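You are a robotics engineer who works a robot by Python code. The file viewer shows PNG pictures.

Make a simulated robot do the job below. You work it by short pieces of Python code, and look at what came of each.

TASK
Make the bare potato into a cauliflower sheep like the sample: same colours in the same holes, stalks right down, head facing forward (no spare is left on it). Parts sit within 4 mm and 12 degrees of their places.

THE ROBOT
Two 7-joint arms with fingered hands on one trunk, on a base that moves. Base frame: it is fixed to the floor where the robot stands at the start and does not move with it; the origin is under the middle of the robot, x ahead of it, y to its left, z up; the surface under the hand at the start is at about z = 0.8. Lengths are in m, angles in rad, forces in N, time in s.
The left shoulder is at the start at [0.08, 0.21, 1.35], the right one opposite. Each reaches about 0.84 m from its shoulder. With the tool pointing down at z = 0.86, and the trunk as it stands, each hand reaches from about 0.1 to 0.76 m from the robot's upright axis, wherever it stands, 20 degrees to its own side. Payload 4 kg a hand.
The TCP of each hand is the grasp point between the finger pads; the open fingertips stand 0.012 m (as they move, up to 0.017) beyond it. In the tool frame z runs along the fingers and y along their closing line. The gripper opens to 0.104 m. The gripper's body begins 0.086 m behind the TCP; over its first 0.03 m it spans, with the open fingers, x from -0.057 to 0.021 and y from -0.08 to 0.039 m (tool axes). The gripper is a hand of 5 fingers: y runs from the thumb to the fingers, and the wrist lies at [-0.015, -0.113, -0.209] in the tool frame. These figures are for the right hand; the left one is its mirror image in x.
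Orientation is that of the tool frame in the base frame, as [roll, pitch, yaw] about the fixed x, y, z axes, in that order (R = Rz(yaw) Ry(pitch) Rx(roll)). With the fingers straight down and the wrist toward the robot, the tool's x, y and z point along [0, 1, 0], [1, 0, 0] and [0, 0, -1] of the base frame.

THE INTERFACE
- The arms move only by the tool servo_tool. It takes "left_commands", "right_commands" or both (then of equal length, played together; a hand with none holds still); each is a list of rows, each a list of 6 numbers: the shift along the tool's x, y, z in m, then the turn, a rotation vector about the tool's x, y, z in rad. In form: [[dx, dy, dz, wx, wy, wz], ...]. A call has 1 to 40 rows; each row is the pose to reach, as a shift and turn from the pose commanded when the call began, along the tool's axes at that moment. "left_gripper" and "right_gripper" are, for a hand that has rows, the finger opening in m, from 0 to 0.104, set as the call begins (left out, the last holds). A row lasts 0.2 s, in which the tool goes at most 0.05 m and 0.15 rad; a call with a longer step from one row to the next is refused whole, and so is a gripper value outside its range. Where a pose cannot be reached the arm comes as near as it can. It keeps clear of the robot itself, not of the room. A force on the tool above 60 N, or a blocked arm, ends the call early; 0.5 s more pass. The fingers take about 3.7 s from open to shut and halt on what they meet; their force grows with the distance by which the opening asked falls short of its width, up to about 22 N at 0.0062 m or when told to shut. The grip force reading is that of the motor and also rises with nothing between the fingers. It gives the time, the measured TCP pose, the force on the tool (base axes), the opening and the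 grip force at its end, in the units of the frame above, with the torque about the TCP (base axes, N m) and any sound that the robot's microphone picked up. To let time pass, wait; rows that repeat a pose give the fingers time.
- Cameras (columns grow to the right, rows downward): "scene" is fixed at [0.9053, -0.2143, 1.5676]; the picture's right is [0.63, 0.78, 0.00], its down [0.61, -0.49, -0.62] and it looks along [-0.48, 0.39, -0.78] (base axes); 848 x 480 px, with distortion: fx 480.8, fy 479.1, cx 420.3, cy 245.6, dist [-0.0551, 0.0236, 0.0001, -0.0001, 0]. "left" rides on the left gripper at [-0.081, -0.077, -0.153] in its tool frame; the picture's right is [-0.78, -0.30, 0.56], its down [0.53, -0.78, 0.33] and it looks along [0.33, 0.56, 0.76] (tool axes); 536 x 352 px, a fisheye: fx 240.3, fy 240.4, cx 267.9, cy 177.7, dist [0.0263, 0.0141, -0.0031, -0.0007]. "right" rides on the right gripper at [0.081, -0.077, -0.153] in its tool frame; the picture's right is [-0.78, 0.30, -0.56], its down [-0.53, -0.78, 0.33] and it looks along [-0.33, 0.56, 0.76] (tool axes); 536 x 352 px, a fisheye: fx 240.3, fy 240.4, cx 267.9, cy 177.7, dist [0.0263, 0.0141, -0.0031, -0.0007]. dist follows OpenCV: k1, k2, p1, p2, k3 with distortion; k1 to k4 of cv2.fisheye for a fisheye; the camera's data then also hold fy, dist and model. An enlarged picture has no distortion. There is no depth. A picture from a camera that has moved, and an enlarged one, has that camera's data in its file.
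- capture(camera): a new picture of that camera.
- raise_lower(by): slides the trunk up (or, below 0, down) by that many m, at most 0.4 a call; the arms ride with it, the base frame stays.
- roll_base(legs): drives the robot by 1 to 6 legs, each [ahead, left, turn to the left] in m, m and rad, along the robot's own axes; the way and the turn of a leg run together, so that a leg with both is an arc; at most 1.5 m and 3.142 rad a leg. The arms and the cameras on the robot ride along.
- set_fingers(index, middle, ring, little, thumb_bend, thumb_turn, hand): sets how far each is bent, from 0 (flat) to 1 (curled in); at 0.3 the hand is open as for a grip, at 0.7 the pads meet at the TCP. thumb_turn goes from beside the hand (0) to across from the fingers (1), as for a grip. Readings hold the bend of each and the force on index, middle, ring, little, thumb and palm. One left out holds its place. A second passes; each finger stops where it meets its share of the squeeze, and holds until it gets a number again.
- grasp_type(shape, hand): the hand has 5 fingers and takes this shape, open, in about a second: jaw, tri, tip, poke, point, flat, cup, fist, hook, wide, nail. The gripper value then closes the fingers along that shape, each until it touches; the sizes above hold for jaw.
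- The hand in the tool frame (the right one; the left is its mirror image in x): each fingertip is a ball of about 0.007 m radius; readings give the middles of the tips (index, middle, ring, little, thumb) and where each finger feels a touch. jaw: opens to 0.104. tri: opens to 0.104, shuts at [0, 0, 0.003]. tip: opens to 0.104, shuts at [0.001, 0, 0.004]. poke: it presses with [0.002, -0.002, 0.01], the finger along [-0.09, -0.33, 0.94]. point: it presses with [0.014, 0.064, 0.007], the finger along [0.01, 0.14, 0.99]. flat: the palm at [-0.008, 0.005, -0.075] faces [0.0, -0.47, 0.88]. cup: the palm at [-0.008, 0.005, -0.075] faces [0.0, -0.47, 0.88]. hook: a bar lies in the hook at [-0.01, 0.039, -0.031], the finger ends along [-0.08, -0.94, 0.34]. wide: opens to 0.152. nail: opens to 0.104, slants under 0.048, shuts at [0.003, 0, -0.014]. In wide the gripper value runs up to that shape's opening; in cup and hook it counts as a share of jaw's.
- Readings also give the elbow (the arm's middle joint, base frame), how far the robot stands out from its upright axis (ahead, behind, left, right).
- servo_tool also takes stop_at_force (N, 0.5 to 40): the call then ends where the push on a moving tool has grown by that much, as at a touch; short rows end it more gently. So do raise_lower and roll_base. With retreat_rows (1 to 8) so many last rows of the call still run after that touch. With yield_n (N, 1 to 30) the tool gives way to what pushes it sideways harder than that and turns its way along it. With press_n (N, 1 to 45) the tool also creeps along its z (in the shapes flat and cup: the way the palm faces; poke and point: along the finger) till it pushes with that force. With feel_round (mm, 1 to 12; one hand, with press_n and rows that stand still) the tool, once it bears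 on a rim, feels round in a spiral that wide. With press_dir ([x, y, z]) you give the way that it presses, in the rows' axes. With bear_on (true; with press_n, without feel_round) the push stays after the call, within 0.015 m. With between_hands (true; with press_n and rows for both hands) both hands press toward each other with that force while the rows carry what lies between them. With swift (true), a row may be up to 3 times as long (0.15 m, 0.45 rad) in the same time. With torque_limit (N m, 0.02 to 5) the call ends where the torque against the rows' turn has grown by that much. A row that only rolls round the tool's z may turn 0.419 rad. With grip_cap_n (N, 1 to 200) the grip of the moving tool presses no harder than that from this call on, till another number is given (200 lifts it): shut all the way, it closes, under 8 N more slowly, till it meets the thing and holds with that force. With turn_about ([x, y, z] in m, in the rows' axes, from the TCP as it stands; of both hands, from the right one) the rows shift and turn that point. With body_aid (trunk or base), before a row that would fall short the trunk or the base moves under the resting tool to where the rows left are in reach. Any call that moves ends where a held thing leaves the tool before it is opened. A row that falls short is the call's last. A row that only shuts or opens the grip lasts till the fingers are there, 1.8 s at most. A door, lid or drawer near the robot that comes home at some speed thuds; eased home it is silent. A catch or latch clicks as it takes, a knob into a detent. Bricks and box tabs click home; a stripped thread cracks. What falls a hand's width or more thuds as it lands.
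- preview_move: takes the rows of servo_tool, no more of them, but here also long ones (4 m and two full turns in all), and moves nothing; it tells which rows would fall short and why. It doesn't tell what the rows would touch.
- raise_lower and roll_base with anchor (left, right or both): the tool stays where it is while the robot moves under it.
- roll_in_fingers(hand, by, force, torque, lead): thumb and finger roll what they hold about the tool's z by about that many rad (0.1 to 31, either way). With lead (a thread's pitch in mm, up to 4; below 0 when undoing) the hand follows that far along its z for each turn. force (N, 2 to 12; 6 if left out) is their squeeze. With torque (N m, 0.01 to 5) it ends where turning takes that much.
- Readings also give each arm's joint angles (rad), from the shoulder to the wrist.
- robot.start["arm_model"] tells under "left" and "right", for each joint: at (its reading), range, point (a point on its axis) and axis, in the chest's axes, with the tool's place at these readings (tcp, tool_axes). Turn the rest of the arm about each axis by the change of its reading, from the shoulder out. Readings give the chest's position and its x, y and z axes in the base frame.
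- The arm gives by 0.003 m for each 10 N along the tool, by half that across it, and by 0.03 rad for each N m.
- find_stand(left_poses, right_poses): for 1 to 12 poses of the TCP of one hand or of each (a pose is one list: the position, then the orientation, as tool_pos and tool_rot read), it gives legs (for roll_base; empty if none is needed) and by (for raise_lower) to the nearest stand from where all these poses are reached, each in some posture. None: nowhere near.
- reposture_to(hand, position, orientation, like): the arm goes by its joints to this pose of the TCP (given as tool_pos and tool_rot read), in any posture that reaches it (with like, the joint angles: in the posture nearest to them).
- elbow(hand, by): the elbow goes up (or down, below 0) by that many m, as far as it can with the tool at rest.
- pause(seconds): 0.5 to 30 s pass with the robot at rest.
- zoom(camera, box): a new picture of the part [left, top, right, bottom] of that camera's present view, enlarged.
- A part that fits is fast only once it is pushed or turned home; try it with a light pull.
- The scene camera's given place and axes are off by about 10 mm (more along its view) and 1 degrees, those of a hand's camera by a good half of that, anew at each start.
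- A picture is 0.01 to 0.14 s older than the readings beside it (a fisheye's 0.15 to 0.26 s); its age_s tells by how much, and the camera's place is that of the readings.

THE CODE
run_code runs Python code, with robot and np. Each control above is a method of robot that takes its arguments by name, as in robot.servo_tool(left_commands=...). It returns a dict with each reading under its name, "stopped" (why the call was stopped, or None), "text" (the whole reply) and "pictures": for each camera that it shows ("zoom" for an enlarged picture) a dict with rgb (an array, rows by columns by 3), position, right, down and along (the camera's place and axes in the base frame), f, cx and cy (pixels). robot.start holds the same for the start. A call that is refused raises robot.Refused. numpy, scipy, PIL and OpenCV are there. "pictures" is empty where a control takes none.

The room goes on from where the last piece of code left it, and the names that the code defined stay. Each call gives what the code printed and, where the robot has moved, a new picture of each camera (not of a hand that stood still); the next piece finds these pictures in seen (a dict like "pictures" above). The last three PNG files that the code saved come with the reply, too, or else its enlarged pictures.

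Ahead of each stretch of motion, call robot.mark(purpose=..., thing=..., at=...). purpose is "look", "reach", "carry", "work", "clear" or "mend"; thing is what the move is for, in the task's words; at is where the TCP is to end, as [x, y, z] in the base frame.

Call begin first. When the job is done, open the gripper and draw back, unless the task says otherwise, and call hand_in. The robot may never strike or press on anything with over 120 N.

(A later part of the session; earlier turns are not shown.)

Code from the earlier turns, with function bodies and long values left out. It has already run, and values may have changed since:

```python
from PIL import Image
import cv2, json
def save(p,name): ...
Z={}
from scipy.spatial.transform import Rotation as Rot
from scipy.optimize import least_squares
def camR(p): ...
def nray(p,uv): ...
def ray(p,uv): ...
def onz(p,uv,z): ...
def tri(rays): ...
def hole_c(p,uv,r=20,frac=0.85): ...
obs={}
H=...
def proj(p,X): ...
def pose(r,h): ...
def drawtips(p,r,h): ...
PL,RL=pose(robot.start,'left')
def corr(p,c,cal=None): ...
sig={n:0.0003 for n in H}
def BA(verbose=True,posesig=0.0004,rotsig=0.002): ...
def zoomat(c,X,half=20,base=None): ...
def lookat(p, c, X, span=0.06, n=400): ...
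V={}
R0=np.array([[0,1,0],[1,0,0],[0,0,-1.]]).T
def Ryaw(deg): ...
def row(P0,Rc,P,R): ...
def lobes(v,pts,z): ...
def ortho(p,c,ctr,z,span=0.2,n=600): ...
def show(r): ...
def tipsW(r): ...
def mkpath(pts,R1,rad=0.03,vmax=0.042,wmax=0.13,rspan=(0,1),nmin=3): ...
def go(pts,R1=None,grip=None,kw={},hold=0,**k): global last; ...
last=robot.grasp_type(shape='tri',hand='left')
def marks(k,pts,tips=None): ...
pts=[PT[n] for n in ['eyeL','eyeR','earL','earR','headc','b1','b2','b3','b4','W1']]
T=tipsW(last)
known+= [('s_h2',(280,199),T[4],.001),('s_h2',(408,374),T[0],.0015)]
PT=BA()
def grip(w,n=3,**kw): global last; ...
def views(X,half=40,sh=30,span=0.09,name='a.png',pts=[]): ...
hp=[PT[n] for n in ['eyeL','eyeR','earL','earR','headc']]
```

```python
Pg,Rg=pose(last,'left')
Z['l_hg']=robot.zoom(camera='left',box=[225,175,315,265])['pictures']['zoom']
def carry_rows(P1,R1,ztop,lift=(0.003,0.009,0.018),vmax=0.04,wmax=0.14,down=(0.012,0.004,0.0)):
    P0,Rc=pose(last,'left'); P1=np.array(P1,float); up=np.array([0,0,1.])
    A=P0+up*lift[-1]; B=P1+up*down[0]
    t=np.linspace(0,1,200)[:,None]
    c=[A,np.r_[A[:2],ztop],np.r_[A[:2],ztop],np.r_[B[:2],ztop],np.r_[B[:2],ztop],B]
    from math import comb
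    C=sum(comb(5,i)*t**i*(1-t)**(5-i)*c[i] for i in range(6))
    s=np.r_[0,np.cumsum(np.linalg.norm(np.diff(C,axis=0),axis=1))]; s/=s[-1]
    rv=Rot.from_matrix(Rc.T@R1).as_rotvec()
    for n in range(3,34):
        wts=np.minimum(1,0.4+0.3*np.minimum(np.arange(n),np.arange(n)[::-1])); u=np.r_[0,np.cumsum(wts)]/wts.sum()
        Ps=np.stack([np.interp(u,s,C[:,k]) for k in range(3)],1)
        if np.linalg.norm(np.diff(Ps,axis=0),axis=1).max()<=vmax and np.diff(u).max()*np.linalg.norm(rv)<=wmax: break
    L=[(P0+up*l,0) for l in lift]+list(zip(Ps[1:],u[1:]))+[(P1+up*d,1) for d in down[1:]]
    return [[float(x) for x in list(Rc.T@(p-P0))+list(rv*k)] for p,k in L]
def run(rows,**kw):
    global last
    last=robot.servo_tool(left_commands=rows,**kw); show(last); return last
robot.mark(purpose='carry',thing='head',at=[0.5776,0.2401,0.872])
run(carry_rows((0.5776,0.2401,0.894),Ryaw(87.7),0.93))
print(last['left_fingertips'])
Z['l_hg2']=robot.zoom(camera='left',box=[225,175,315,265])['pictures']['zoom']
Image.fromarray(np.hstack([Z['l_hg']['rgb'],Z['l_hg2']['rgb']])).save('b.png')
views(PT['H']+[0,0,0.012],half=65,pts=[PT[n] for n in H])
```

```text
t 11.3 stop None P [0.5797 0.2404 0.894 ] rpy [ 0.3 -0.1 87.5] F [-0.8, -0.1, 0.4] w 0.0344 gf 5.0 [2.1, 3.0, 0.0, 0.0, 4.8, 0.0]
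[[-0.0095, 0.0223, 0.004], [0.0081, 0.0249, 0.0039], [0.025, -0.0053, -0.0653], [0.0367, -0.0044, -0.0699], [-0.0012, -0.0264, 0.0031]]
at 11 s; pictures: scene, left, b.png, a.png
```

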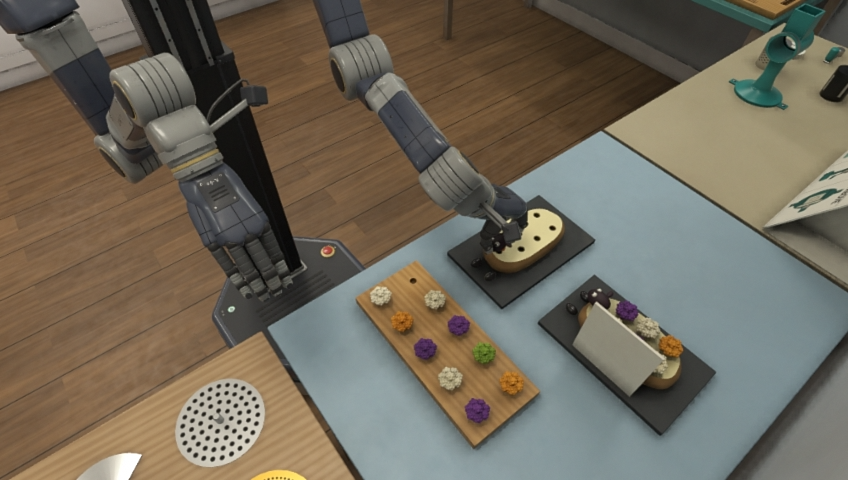

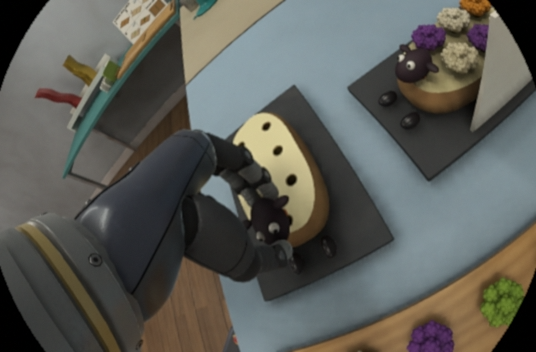

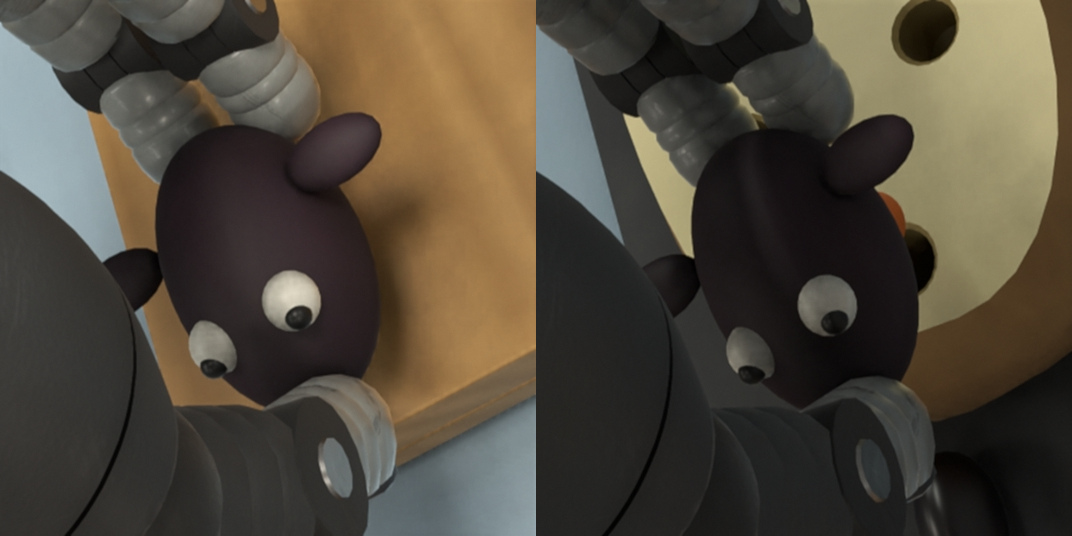

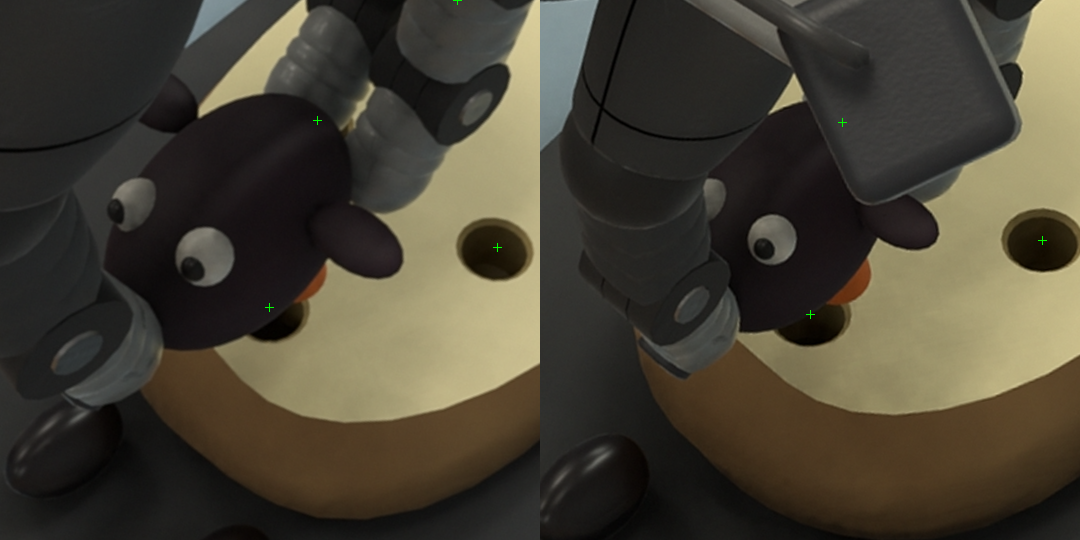

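```python
Pn,Rn=pose(last,'left')
def mv(X): return Pn+Rn@(Rg.T@(np.array(X)-Pg))
def circ(im,v,C,r,col,n=40):
    pts=np.array([proj(v,np.array(C)+[r*np.cos(a),r*np.sin(a),0]) for a in np.linspace(0,2*np.pi,n)])
    cv2.polylines(im,[np.int32(pts*16)],True,col,1,cv2.LINE_AA,4)
tip0=np.array([0.5095,0.0990,0.8058]); tip=mv(tip0); print(tip)
out=[]
for c in 'ls':
    z=zoomat(c,PT['H']+[0.005,0.005,0.012],{'l':50,'s':22}[c]); Z[c+'_hh']=z
    v=lookat(z,c,PT['H']+[0.005,0.005,0.012],span=0.07,n=700); V[c]=v; im=(255*(v['rgb']/255.)**0.6).astype(np.uint8)
    circ(im,v,tip,0.0055,(0,255,255)); circ(im,v,PT['H'],0.007,(0,255,0)); circ(im,v,PT['L1'],0.007,(0,255,0))
    for Y in hp:
        u,w=proj(v,mv(Y)); cv2.drawMarker(im,(int(round(u)),int(round(w))),(0,255,0),cv2.MARKER_CROSS,9,1)
    out.append(im); print(v['right'],v['down'])
Image.fromarray(np.hstack(out)).save('a.png')
z=zoomat('s',(0.5095,0.099,0.82),15); uv=proj(corr(z,'s'),(0.5095,0.099,0.82)); v=lookat(z,'s',(0.5095,0.099,0.8198),0.03); im=v['rgb'].copy(); circ(im,v,(0.5095,0.099,0.8198),0.0065,(0,255,0)); Image.fromarray(im).save('b.png')
```

```text
[0.57766132 0.25390027 0.85693402]
[ 0.79913666  0.6011494  -0.        ] [ 0.50262025 -0.66815714 -0.54857899]
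[ 0.82059986  0.57150317 -0.        ] [ 0.44553683 -0.63972955 -0.62629309]
at 11 s; pictures: a.png, b.png
```

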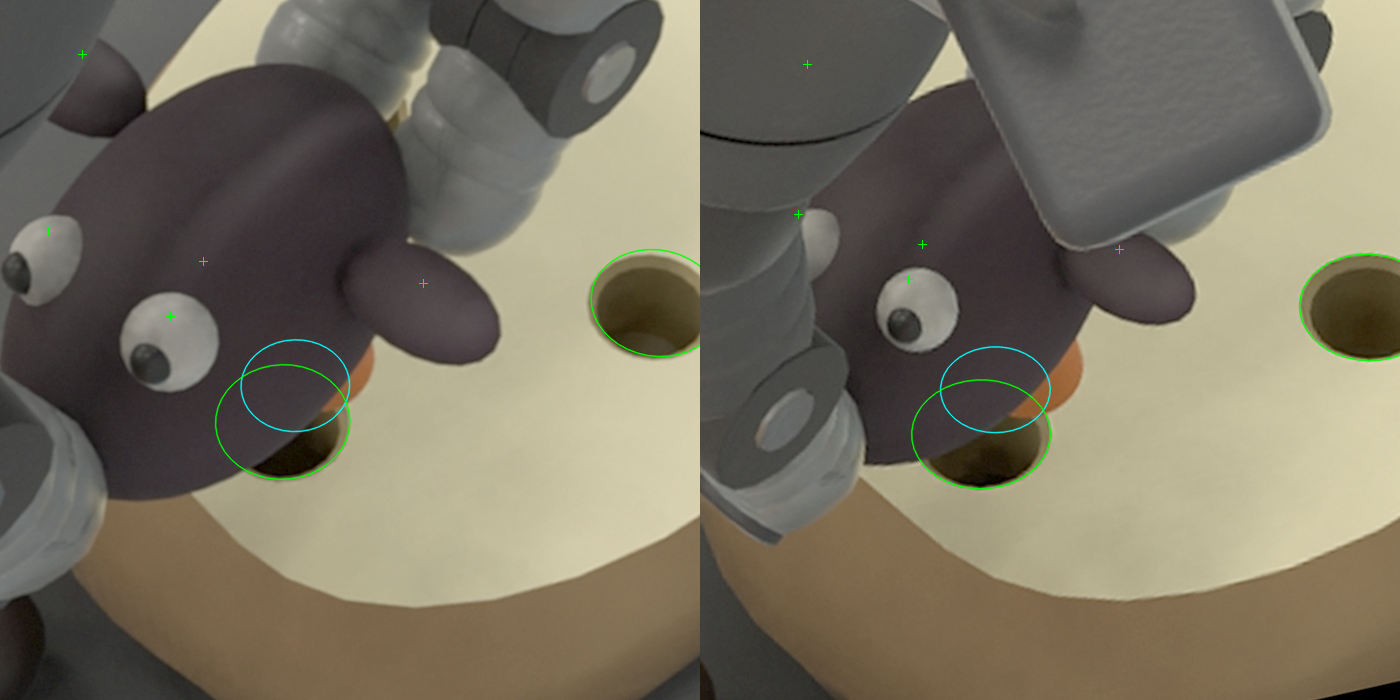

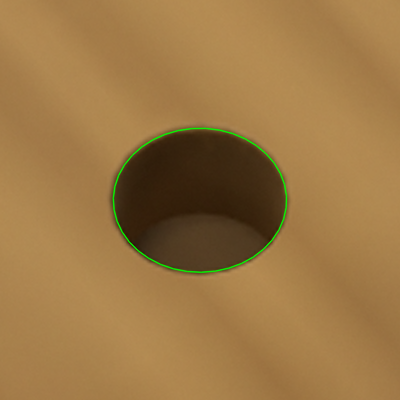

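```python
for k,(P,R) in (('l_hg',(Pg,Rg)),('l_hg2',(Pn,Rn)),('l_hh',(Pn,Rn)),('l_pot',(PL,RL))):
    print(k,Z[k]['position'],(R.T@(Z[k]['position']-P)).round(4),Rot.from_matrix(R.T@camR(Z[k])).as_rotvec().round(4),Z[k]['age_s'])
r=robot.capture(camera='left'); print(r['text'][:400])
for k in ('l_hg',):
    print([ (n,proj(corr(Z[k],'l'),PT[n]).round(1)) for n in ['eyeL','eyeR','earL','headc']])
print([ (n,proj(corr(Z['l_hg2'],'l'),mv(PT[n])).round(1)) for n in ['eyeL','eyeR','earL','headc']])
print(Pg,Pn)
```

```text
l_hg [0.4168 0.0187 0.9953] [-0.0814 -0.0749 -0.153 ] [-0.674  -0.6697 -2.5067] 0.235
l_hg2 [0.6594 0.1598 1.047 ] [-0.0824 -0.0768 -0.1535] [-0.6727 -0.6731 -2.5053] 0.251
l_hh [0.6594 0.1598 1.047 ] [-0.0824 -0.0768 -0.1535] [-0.6727 -0.6731 -2.5053] 0.251
l_pot [0.3355 0.1655 1.2779] [-0.081  -0.0776 -0.1523] [-0.6742 -0.6744 -2.5056] 0.244
taken
[('eyeL', array([285.6, 303.2])), ('eyeR', array([207.1, 350.8])), ('earL', array([329.3, 151.3])), ('headc', array([262.3, 269.4]))]
[('eyeL', array([277. , 298.3])), ('eyeR', array([199.5, 345.7])), ('earL', array([320.6, 148.1])), ('headc', array([254.7, 265.5]))]
[0.4958 0.0971 0.8428] [0.5797 0.2404 0.894 ]
at 11 s; pictures: none, as the robot has not moved
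```

```python
r=robot.capture(camera='right')['pictures']['right']; print({k:v for k,v in r.items() if k!='rgb'})
print(last['right_tool_pos'],last['right_tool_rot'],last['chest position'],last['chest axes'])
AM=robot.start['arm_model']['left']
def fk(r):
    q=np.array(r['left_joint angles'])-AM['at']; P=np.array(AM['tcp']); R=np.array(AM['tool_axes']).T
    for i in range(6,-1,-1):
        a=np.array(AM['axis'][i]);a/=np.linalg.norm(a);M=Rot.from_rotvec(a*q[i]).as_matrix();p=np.array(AM['point'][i]);P=p+M@(P-p);R=M@R
    C=np.array(r['chest axes']).T
    return np.array(r['chest position'])+C@P,C@R
print(fk(robot.start)[0],PL,fk(last)[0],Pn)
Rcam=Rot.from_rotvec([-0.6736,-0.6724,-2.5059]).as_matrix(); pcam=np.array([-0.0813,-0.0768,-0.1528])
def cpose(p):
    R=camR(p)@Rcam.T; return np.array(p['position'])-R@pcam,R
for k in ('l_pot','l_h2','l_hg','l_hg2'):
    P,R=cpose(Z[k]); print(k,P.round(4),Rot.from_matrix(R@R0.T).as_euler('xyz',degrees=True).round(2))
```

```text
{'position': array([ 0.3921, -0.0472,  1.2021]), 'right': array([ 0.298 , -0.7766,  0.555 ]), 'down': array([-0.7779, -0.5346, -0.3304]), 'along': array([ 0.5533, -0.3333, -0.7634]), 'f': 240.3, 'cx': 267.9, 'cy': 177.7, 'fy': 240.4, 'dist': array([ 0.0263,  0.0141, -0.0031, -0.0007]), 'model': 'fisheye', 'age_s': 0.175}
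[0.4694, -0.1288, 1.0479] [-3.141, -0.001, 1.571] [0.0028, 0.0015, 1.3496] [[1.0, 0.0, -0.0026], [0.0, 1.0, -0.0001], [0.0026, 0.0001, 1.0]]
[0.41040156 0.24666241 1.1276682 ] [0.4127 0.2467 1.1255] [0.57818743 0.24135222 0.89546376] [0.5797 0.2404 0.894 ]
l_pot [0.4121 0.247  1.1251] [0.06 0.06 0.01]
l_h2 [0.4975 0.0981 0.8867] [-0.1   0.22 -2.13]
l_hg [0.4974 0.0971 0.8429] [-0.02 -0.33 -2.06]
l_hg2 [0.5809 0.2404 0.8947] [ 0.26 -0.11 87.46]
at 11 s; pictures: none, as the robot has not moved
```

```python
z=robot.zoom(camera='right',box=[52,120,132,200])['pictures']['zoom']
print(z['position'],z['f'],z['cx'],z['cy'])
a=cv2.cvtColor(Z['r_head']['rgb'],cv2.COLOR_RGB2GRAY);b=cv2.cvtColor(z['rgb'],cv2.COLOR_RGB2GRAY)
p0=np.float32([[460,346],[395,95],[481,500]]).reshape(-1,1,2)
p1,_,_=cv2.calcOpticalFlowPyrLK(a,b,p0,None,winSize=(61,61)); print((p1-p0).reshape(-1,2))
for n in ['W1','W2','b1']: print(proj(corr(z,'r'),PT[n])-proj(corr(Z['r_head'],'r'),PT[n]))
```

```text
[ 0.3921 -0.0472  1.2021] 895.5 1098.4 359.2
[[-1.5341797 -1.4993591]
 [-1.337677  -1.7582703]
 [-1.3383179 -1.5898132]]
[-9.27961682 -3.183412  ]
[-8.38690445 -3.43703198]
[-8.90734145 -2.98857777]
at 11 s; pictures: 091_zoom.png
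```

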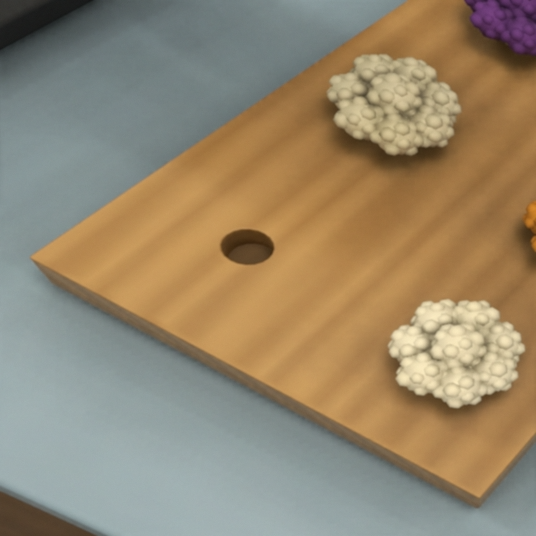

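```python
RFIX=dict(robot.start['pictures']['right'])
def fixr(z):
    z=dict(z)
    for k in ('position','right','down','along'): z[k]=RFIX[k]
    return z
def vw(c,X,span=0.07,n=700,half=None):
    base=RFIX if c=='r' else (robot.start['pictures']['scene'] if c=='s' else robot.capture(camera='left')['pictures']['left'])
    D=np.linalg.norm(np.array(X)-base['position']); half=half or max(14,0.62*span/D*base['f'])
    z=zoomat(c,X,half,base)
    if c=='r': z=fixr(z)
    v=lookat(z,c,X,span,n); v['z']=z; V[c]=v; return v
def gam(v,g=0.7): return (255*(v['rgb']/255.)**g).astype(np.uint8)
v=vw('r',PT['H']+[0,0,0.015],0.08,800,half=28); im=gam(v)
for n in H: circ(im,v,PT[n],0.007,(0,255,0))
for z,col in ((0.8605,(0,255,255)),(0.858,(255,0,255))):
    a=onz(V['s'],(326,372),z); b=onz(V['l'],(317,362),z); print(a.round(4),b.round(4)); circ(im,v,(a+b)/2,0.0056,col)
Image.fromarray(im).save('a.png'); print(v['right'],v['down'])
```

```text
[0.5806 0.2552 0.8605] [0.5792 0.2556 0.8605]
[0.5795 0.2568 0.858 ] [0.5782 0.2569 0.858 ]
[ 0.85673312 -0.51575999  0.        ] [-0.35719403 -0.5933379  -0.72136161]
at 11 s; pictures: a.png
```

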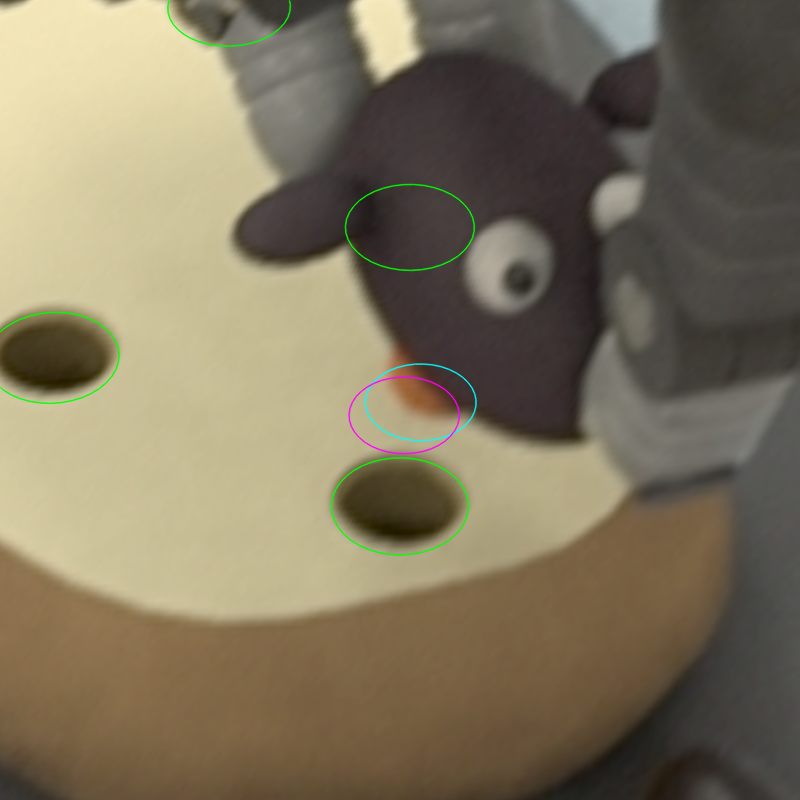

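```python
off=np.array([2,3])
print('tip',tri([ray(V['s'],(326,372)),ray(V['r'],off+(447,377))]))
print('ctr',tri([ray(V['l'],(206+2,281.5-4)),ray(V['r'],off+(503,247))]))
# rigid fit
c0=PT['headc']
feat=[('l',(169.5,342),'eyeL'),('l',(45,260),'eyeR'),('l',(424,301),'earL'),('l',(206,281.5),'headc'),
      ('s',(217.5,310),'eyeL'),('s',(430,273),'earL'),('r',(511,268),'eyeR'),('r',(305,222),'earR')]
pegobs=[('s',(326,372)),('l',(317,362)),('r',(449,380))]
def res(x):
    R=Rot.from_rotvec(x[3:6]).as_matrix()@Rot.from_euler('z',90,degrees=True).as_matrix(); r=[]
    for c,uv,n in feat: r+=list((proj(V[c],x[:3]+R@(PT[n]-c0))+(x[7:9] if c=='l' else 0)-uv)/3)
    for c,uv in pegobs: r+=list((proj(V[c],x[:3]+R@(np.array([0.5095,0.099,x[6]])-c0))+(x[7:9] if c=='l' else 0)-uv)/4)
    return np.r_[r,x[7:9]/8]
s=least_squares(res,np.r_[0.579,0.241,0.891,0,0,0,0.81,0,0]); print(s.x[:3].round(4),np.degrees(s.x[3:6]).round(1),s.x[6:],s.fun.round(1))
```

```text
tip (array([0.58209032, 0.25316051, 0.86397754]), [np.float64(0.2), np.float64(0.2)])
ctr (array([0.57983416, 0.24016947, 0.89304783]), [np.float64(0.1), np.float64(0.1)])
[0.5806 0.2404 0.8917] [ 2.4 -1.4 -0.8] [  0.8114831   -9.30249388 -10.43075512] [-0.6  0.6  0.1 -0.4  0.8  0.3  0.7 -0.3 -0.1 -0.7  0.2 -0.9 -0.1  1.7
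  0.6 -0.5 -0.1 -0.7 -0.7  0.4  0.5  0.4 -1.2 -1.3]
at 11 s; pictures: none, as the robot has not moved
```

```python
CMD=[np.array([0.5802,0.2407,0.8943]),Rn.copy()]
def play(poses,**kw):
    rows=[[float(x) for x in row(CMD[0],CMD[1],P,R)] for P,R in poses]
    r=run(rows,**kw)
    if r['stopped'] or 'press_n' in kw:
        P,R=pose(r,'left'); CMD[0]=np.r_[np.array(poses[-1][0])[:2],P[2]]; CMD[1]=poses[-1][1]
    else: CMD[0]=np.array(poses[-1][0],float); CMD[1]=poses[-1][1]
    print('   cmd',CMD[0].round(4)); return r
tip=np.array([0.582,0.2533,0.863]); dR=Rot.from_rotvec(np.radians([-2.2,1.3,0.8]))
ps=[]
for k,dz in ((0.4,0.002),(0.85,0.006),(1,0.009)):
    M=Rot.from_rotvec(dR.as_rotvec()*k).as_matrix(); t=tip+np.r_[(PT['H']-tip)[:2]*k,-dz]
    ps.append((t+M@(CMD[0]-tip),M@CMD[1]))
play(ps)
def three(X,span=0.06,n=460,circs=[],name='a.png',cams='slr'):
    out=[]
    for c in cams:
        v=vw(c,X,span,n); im=gam(v)
        for C,r,col in circs: circ(im,v,C,r,col)
        out.append(im)
    Image.fromarray(np.hstack(out)).save(name)
three(PT['H']+[0,0,0.008],0.05,500,[(PT['H'],0.007,(0,255,0)),(PT['H']+[0,0,0.0055],0.0056,(0,255,255))])
```

```text
t 12.2 stop None P [0.5748 0.2423 0.8853] rpy [ 1.3  2.  88.1] F [-0.4, -0.1, -0.2] w 0.0344 gf 5.3 [2.1, 2.9, 0.1, 0.1, 4.7, 0.0]
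   cmd [0.5753 0.2419 0.8858]
at 12 s; pictures: scene, left, a.png
```

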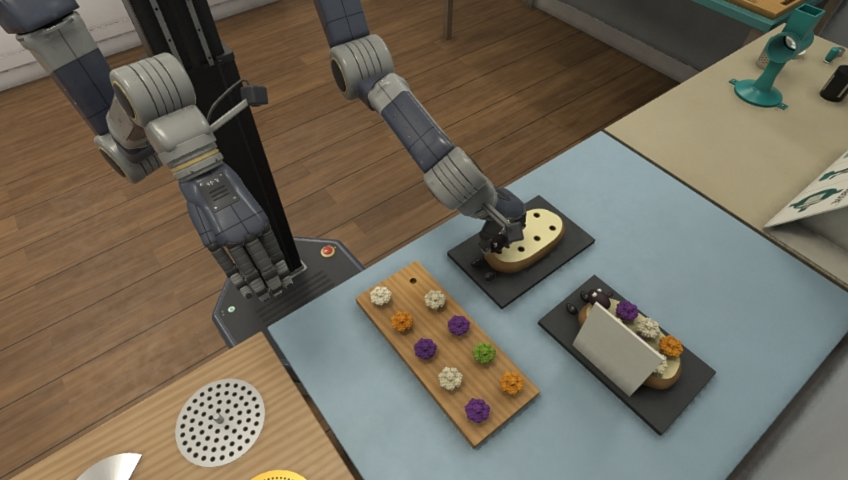

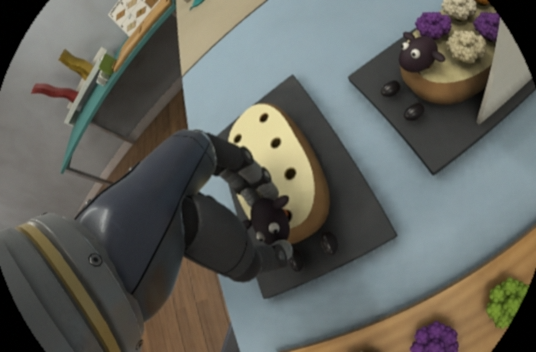

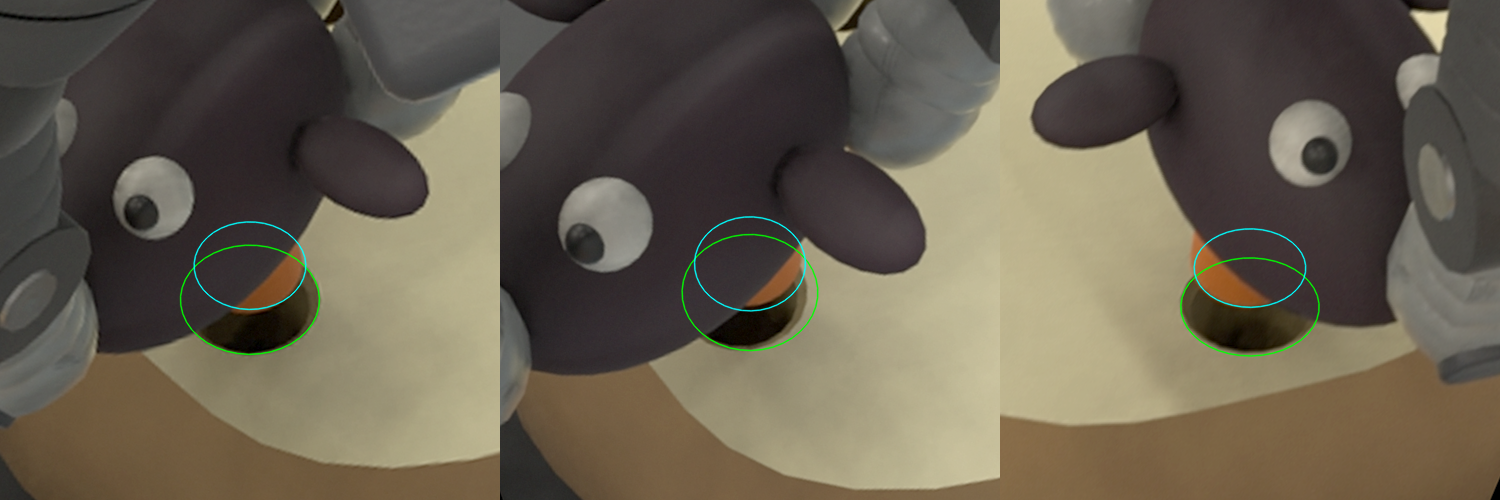

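```python
robot.mark(purpose='work',thing='head',at=[0.5753,0.2419,0.871])
P,R=CMD[0].copy(),CMD[1]
play([(P-[0,0,d],R) for d in (0.003,0.006,0.009,0.011,0.013,0.0145,0.016)],stop_at_force=4)
print(last['text'][:700])
def headfit_pts():
    M=Rot.from_euler('z',89.8,degrees=True).as_matrix()
    return [PT['H']+M@(PT[n]-[0.5095,0.099,0.8198])+[0,0,0.0003] for n in ['eyeL','eyeR','earL','earR']]
three(PT['H']+[0,-0.005,0.015],0.07,500,[(PT['H'],0.007,(0,255,0))]+[(X,0.0006,(0,255,255)) for X in headfit_pts()])
```

```text
t 14.3 stop stopped in row 7 (left hand): the force on the tool changed by as much as was asked; the commanded pose now lies on the row's line, as far along as the tool got P [0.5761 0.2409 0.8724] rpy [ 1.4  2.1 88. ] F [-0.4, -0.4, 0.8] w 0.0331 gf 7.3 [3.1, 3.7, 0.1, 0.0, 6.5, 0.0]
   cmd [0.5753 0.2419 0.8724]
clock: 14.3
left_tool_pos: [0.5761, 0.2409, 0.8724]
left_tool_rot: [-3.105, -0.024, 3.106]
left_force: [-0.4, -0.4, 0.8]
left_ft_torque: [-0.05, -0.03, 0.03]
left_gripper_width: 0.0331
left_finger_force: 7.3
left_shape: tri
left_bend: [0.58, 0.57, 1.0, 1.0, 0.56, 1.0]
left_finger forces: [3.1, 3.7, 0.1, 0.0, 6.5, 0.0]
left_fingertips: [[-0.0076, 0.0213, 0.0037], [0.0081, 0.0249, 0.0039], [0.0254, -0.0041, -0.0638], [0.0367, -0.0044, -0.0699], [-0.0014, -0.0257, 0.0031]]
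left_touch: [[-0.0047, 0.018, 0.0044], [0.0066, 0.0193, 0.002], -, -, [0.0006, -0.0206, 0.0037]]
left_joint angles: [-0.131, 0.733, -0.058, 0.688, -0.562, -1.539, 1.754]
left_elbow: [0.2634, 0.1867, 1.1124]
right_tool_pos: [0
at 14 s; pictures: scene, left, a.png
```

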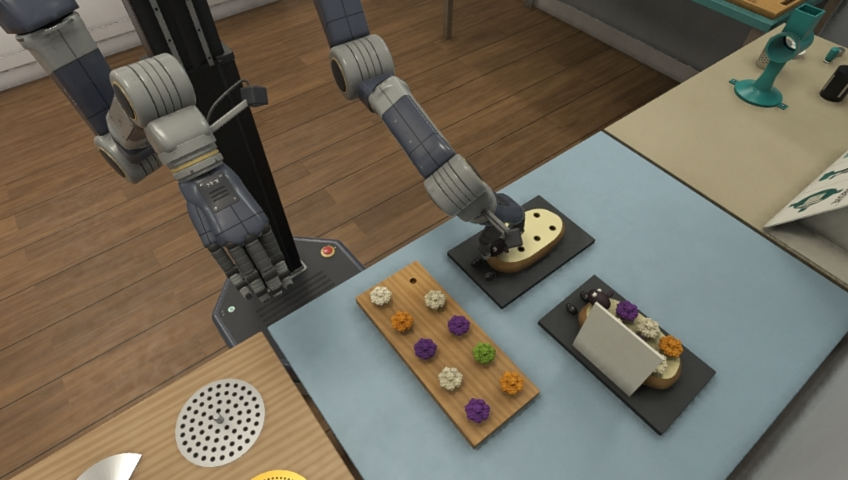

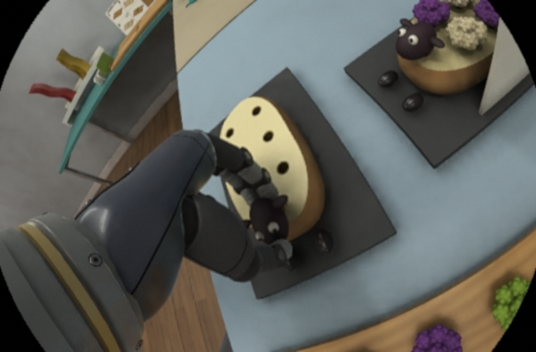

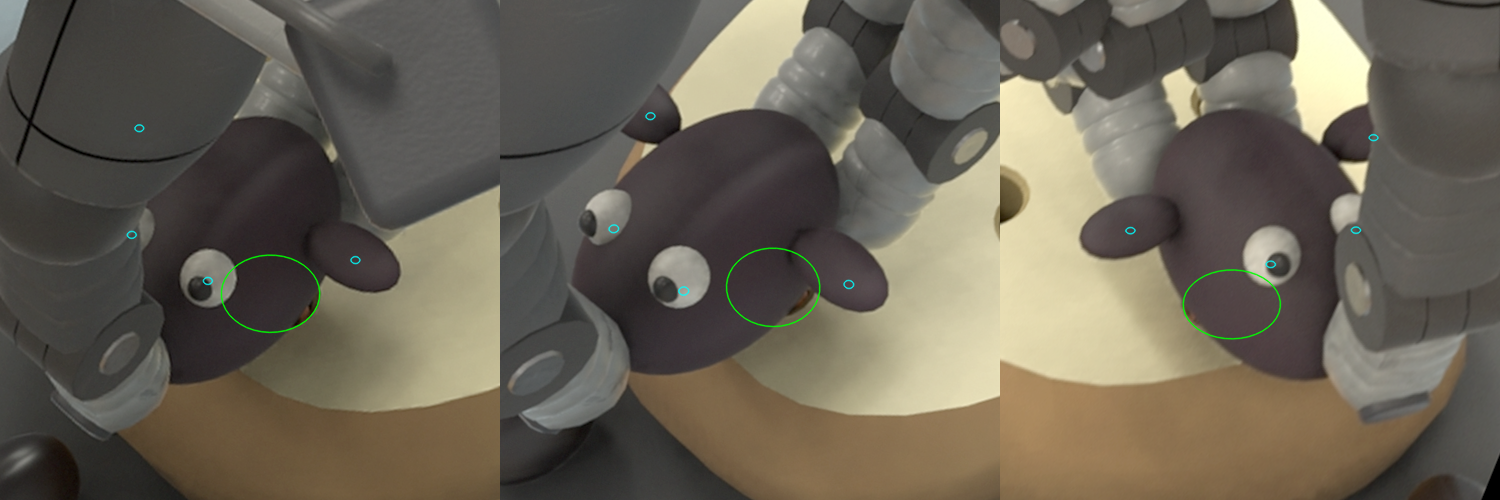

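```python
from math import comb
cl={'W1':[(200,177),(198,176),(204,181)],'W2':[(203,173),(197,173),(201,173)],'O1':[(203,177),(198,173),(204,177)],'P1':[(200,175),(201,170),(205,168)],'P2':[(203,176),(197,168),(204,171)],'W3':[(199,180),(202,165),(208,167)]}
FP={}
for n in cl:
    rs=[]
    for c,uv in zip('slr',cl[n]):
        w=V[c,n]['Hm']@np.r_[uv,1]; rs.append(ray(corr(Z[c+'_'+n],c),w[:2]/w[2]))
    FP[n]=tri(rs)[0]; print(n,FP[n].round(4))
def arc(P1,R1,ztop,hold=0,lift=(0.003,0.009,0.018),vmax=0.04,wmax=0.14,down=(0.012,0.004,0.0)):
    P0,Rc=CMD; P1=np.array(P1,float); up=np.array([0,0,1.])
    A=P0+up*lift[-1]; B=P1+up*down[0]; t=np.linspace(0,1,200)[:,None]
    c=[A,np.r_[A[:2],ztop],np.r_[A[:2],ztop],np.r_[B[:2],ztop],np.r_[B[:2],ztop],B]
    C=sum(comb(5,i)*t**i*(1-t)**(5-i)*c[i] for i in range(6))
    s=np.r_[0,np.cumsum(np.linalg.norm(np.diff(C,axis=0),axis=1))]; s/=s[-1]
    rv=Rot.from_matrix(Rc.T@R1).as_rotvec()
    for n in range(3,30):
        wts=np.minimum(1,0.4+0.3*np.minimum(np.arange(n),np.arange(n)[::-1])); u=np.r_[0,np.cumsum(wts)]/wts.sum()
        Ps=np.stack([np.interp(u,s,C[:,k]) for k in range(3)],1)
        if np.linalg.norm(np.diff(Ps,axis=0),axis=1).max()<=vmax and np.diff(u).max()*np.linalg.norm(rv)<=wmax: break
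    L=[(P0,0)]*hold+[(P0+up*l,0) for l in lift]+list(zip(Ps[1:],u[1:]))+[(P1+up*d,1) for d in down[1:]]
    return [(p,Rc@Rot.from_rotvec(rv*k).as_matrix()) for p,k in L]
robot.mark(purpose='clear',thing='head',at=[0.5753,0.2419,0.895])
play([tuple(CMD)],left_gripper=0.05)
robot.mark(purpose='reach',thing='orange floret',at=[0.5716,0.0245,0.8415])
play(arc((0.5716,0.0245,0.868),Ryaw(9),0.92,lift=(0.004,0.012,0.024)))
three(np.r_[FP['O1'][:2],0.85],0.1,500,[(np.r_[FP['O1'][:2],0.838],0.018,(0,255,0))]+[(X,0.007,(255,0,0)) for X in tipsW(last)[[0,1,4]]])
three(PT['H']+[0,-0.005,0.015],0.07,500,[(PT['H'],0.007,(0,255,0))]+[(X,0.0006,(0,255,255)) for X in headfit_pts()],name='b.png',cams='sr')
print(cpose(V['l']['z'])[0])
```

```text
W1 [0.5072 0.0267 0.8448]
W2 [0.5755 0.0962 0.8451]
O1 [0.5723 0.0244 0.8448]
P1 [0.6403 0.094  0.8454]
P2 [0.6373 0.0219 0.8453]
W3 [0.7022 0.0192 0.8454]
t 15.8 stop None P [0.5745 0.2425 0.872 ] rpy [ 1.4  2.1 88.2] F [-0.1, 0.2, -0.9] w 0.0496 gf 0.1 [0.0, 0.0, 0.0, 0.0, 0.1, 0.0]
   cmd [0.5753 0.2419 0.8724]
t 19.6 stop None P [0.5713 0.0231 0.8667] rpy [ 0.1 -0.   8.9] F [-0.1, -0.1, -0.1] w 0.0496 gf 0.0 [0.0, 0.0, 0.0, 0.0, 0.0, 0.0]
   cmd [0.5716 0.0245 0.868 ]
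[0.5713056  0.02398484 0.86665701]
at 20 s; pictures: scene, left, a.png, b.png
```

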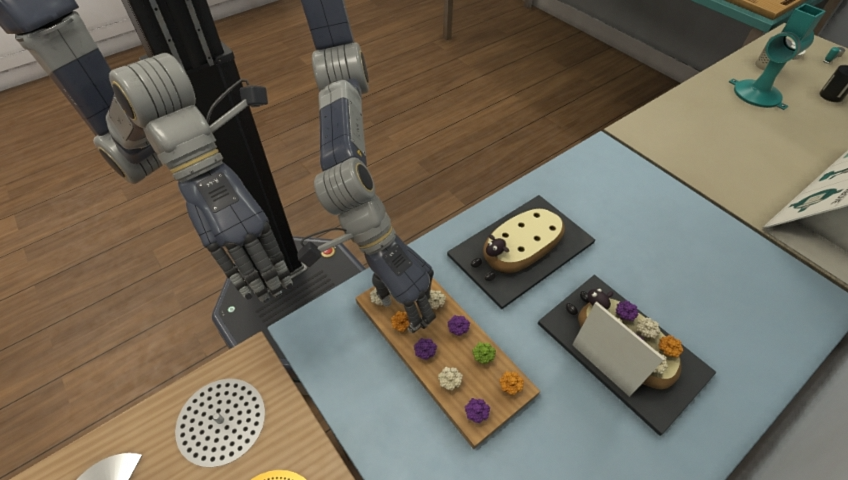

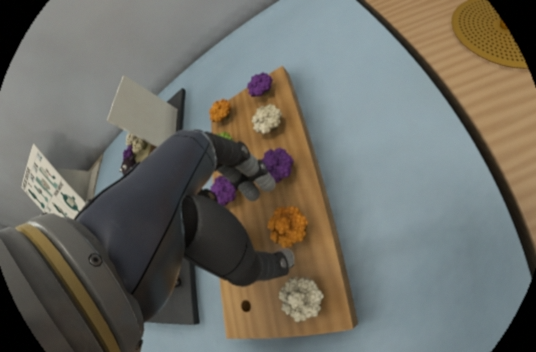

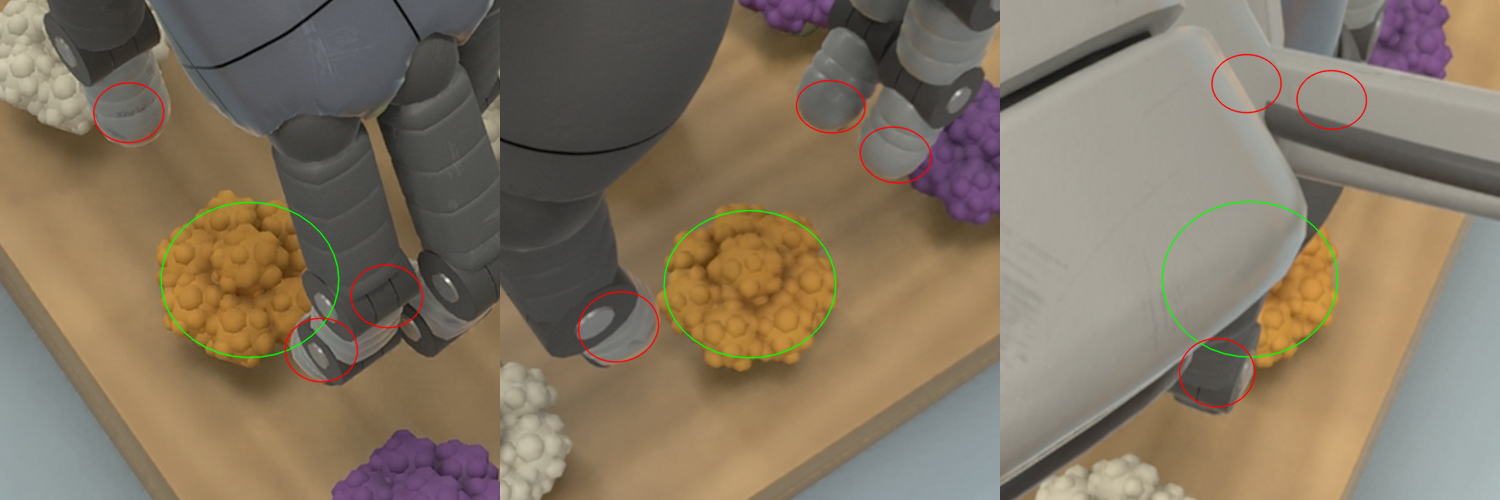

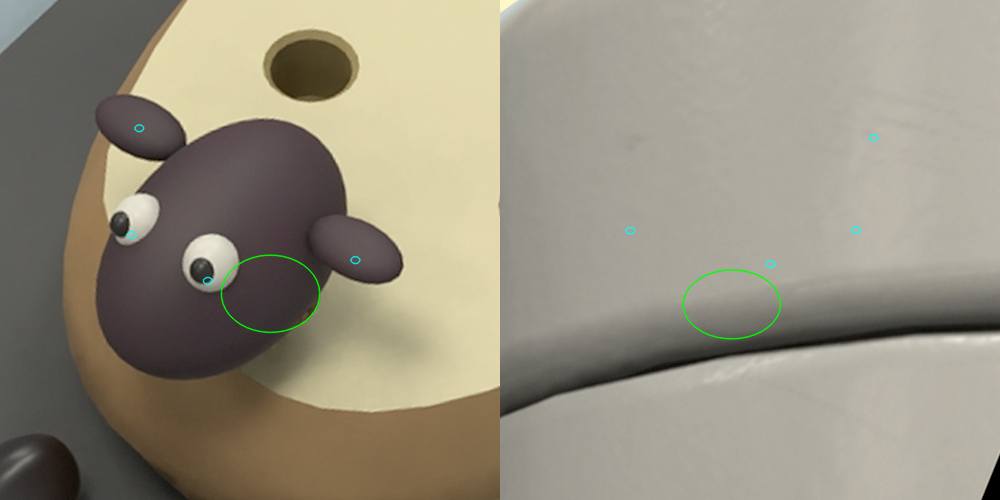

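```python
def resync(k=0.6):
    z=robot.capture(camera='left')['pictures']['left']; P=(cpose(z)[0]+pose(last,'left')[0])/2
    d=P-CMD[0]; CMD[0]=CMD[0]+k*d; print('   resync',(d*1000).round(1))
def line(P1,R1=None,fr=(0.2,0.55,0.85,1.0),xyfr=None):
    P0,Rc=CMD; R1=Rc if R1 is None else R1; rv=Rot.from_matrix(Rc.T@R1).as_rotvec(); d=np.array(P1)-P0
    xyfr=xyfr or [min(1,2*f) for f in fr]
    return [(P0+d*[a,a,f],Rc@Rot.from_rotvec(rv*a).as_matrix()) for f,a in zip(fr,xyfr)]
resync()
play(line((0.5714,0.0243,0.8415)))
grip(0.0,n=2,grip_cap_n=8); print(last['left_touch'])
Z['l_g']=robot.zoom(camera='left',box=[225,175,315,265])['pictures']['zoom']
three(np.r_[FP['O1'][:2],0.838],0.08,600,[(np.r_[FP['O1'][:2],0.838],0.018,(0,255,0)),(FP['O1'],0.0065,(0,255,0))],cams='sl')
```

```text
resync [-0.3 -1.  -1.3]
t 20.7 stop None P [0.571  0.0245 0.8418] rpy [ 0.1 -0.1  8.9] F [-0.6, 0.9, 0.0] w 0.0496 gf 0.0 [0.0, 0.0, 0.1, 0.1, 0.1, 0.0]
   cmd [0.5714 0.0243 0.8415]
t 22.4 stop None P [0.5708 0.0246 0.8419] rpy [ 0.1 -0.   8.9] F [-1.1, 0.2, -0.5] w 0.0303 gf 8.4 [3.8, 3.3, 0.0, 0.1, 7.6, 0.1]
[[-0.0081, 0.0208, 0.0038], [0.0096, 0.0224, 0.004], [0.0253, -0.0066, -0.0624], [0.0361, -0.0066, -0.0682], [0.0001, -0.025, 0.0034]]
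[[-0.0063, 0.0168, 0.0043], [0.0054, 0.0166, 0.0041], None, None, [0.0, -0.019, 0.0039]]
at 22 s; pictures: scene, left, a.png
```

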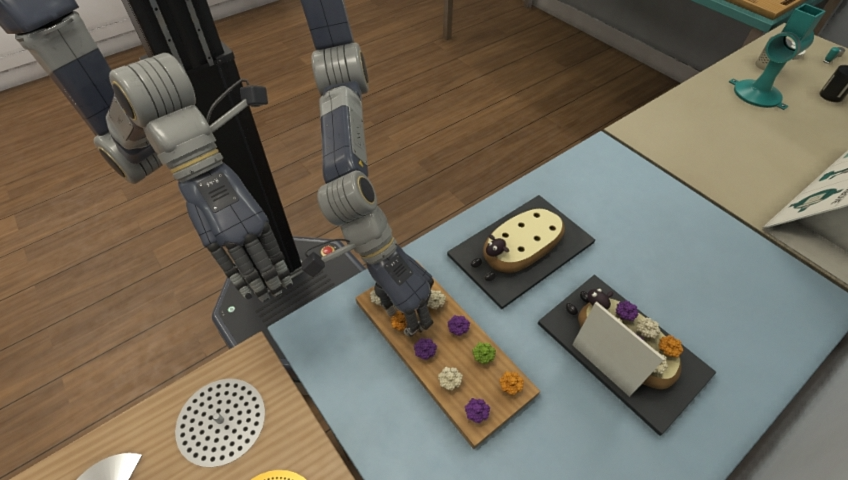

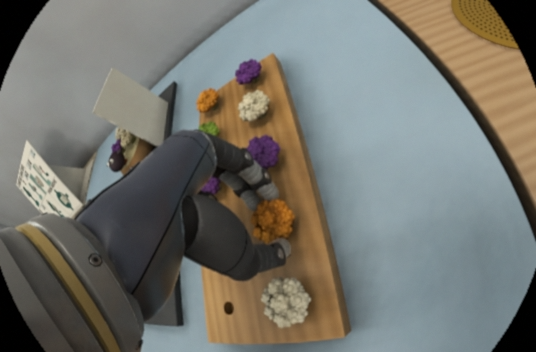

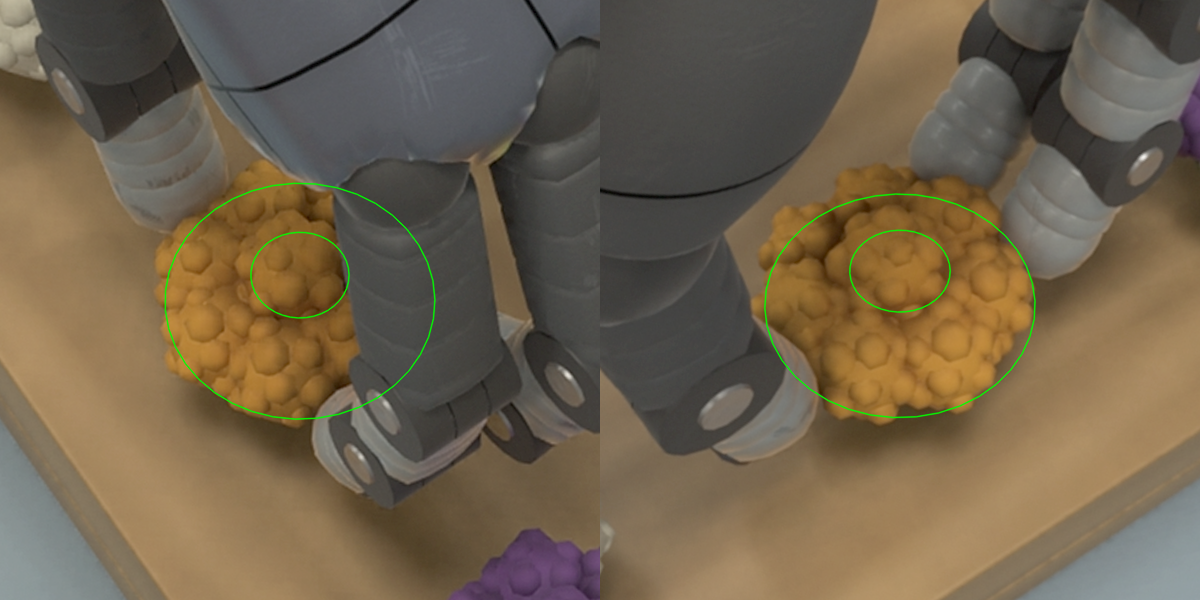

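```python
robot.mark(purpose='carry',thing='orange floret',at=[0.560,0.377,0.871])
ps=arc(np.r_[PT['R3'][:2]+[0.0005,0.0003],0.888],Ryaw(-4),0.96)
print(np.array([p for p,_ in ps]).round(3))
play(ps); resync()
def lookhole(n,h=0.008,name='a.png',cams='slr'):
    three(PT[n]+[0,0,0.015],0.07,500,[(PT[n],0.007,(0,255,0)),(PT[n]+[0,0,h],0.0056,(0,255,255))],name=name,cams=cams)
lookhole('R3')
Z['l_g2']=robot.zoom(camera='left',box=[225,175,315,265])['pictures']['zoom']
Image.fromarray(np.hstack([Z['l_g']['rgb'],Z['l_g2']['rgb']])).save('c.png')
VH=dict(V)
three(PT['H']+[0,-0.005,0.015],0.07,500,[(PT['H'],0.007,(0,255,0)),(PT['R1'],0.007,(0,255,0)),(PT['L1'],0.007,(0,255,0))]+[(X,0.0006,(0,255,255)) for X in headfit_pts()],name='b.png')
```

```text
[[0.571 0.024 0.844]
 [0.571 0.024 0.85 ]
 [0.571 0.024 0.86 ]
 [0.571 0.024 0.875]
 [0.571 0.028 0.902]
 [0.571 0.052 0.932]
 [0.569 0.089 0.945]
 [0.568 0.128 0.951]
 [0.567 0.167 0.954]
 [0.566 0.207 0.955]
 [0.564 0.246 0.955]
 [0.563 0.285 0.953]
 [0.562 0.324 0.949]
 [0.561 0.362 0.938]
 [0.56  0.377 0.916]
 [0.56  0.377 0.9  ]
 [0.56  0.377 0.892]
 [0.56  0.377 0.888]]
t 27.2 stop None P [0.5607 0.3776 0.8885] rpy [ 0.1 -0.1 -4.3] F [0.1, 0.3, 0.4] w 0.0303 gf 7.8 [4.4, 3.8, 0.1, 0.0, 7.7, 0.0]
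   cmd [0.5603 0.3772 0.888 ]
   resync [0.4 0.5 0.8]
at 27 s; pictures: scene, left, a.png, c.png, b.png
```

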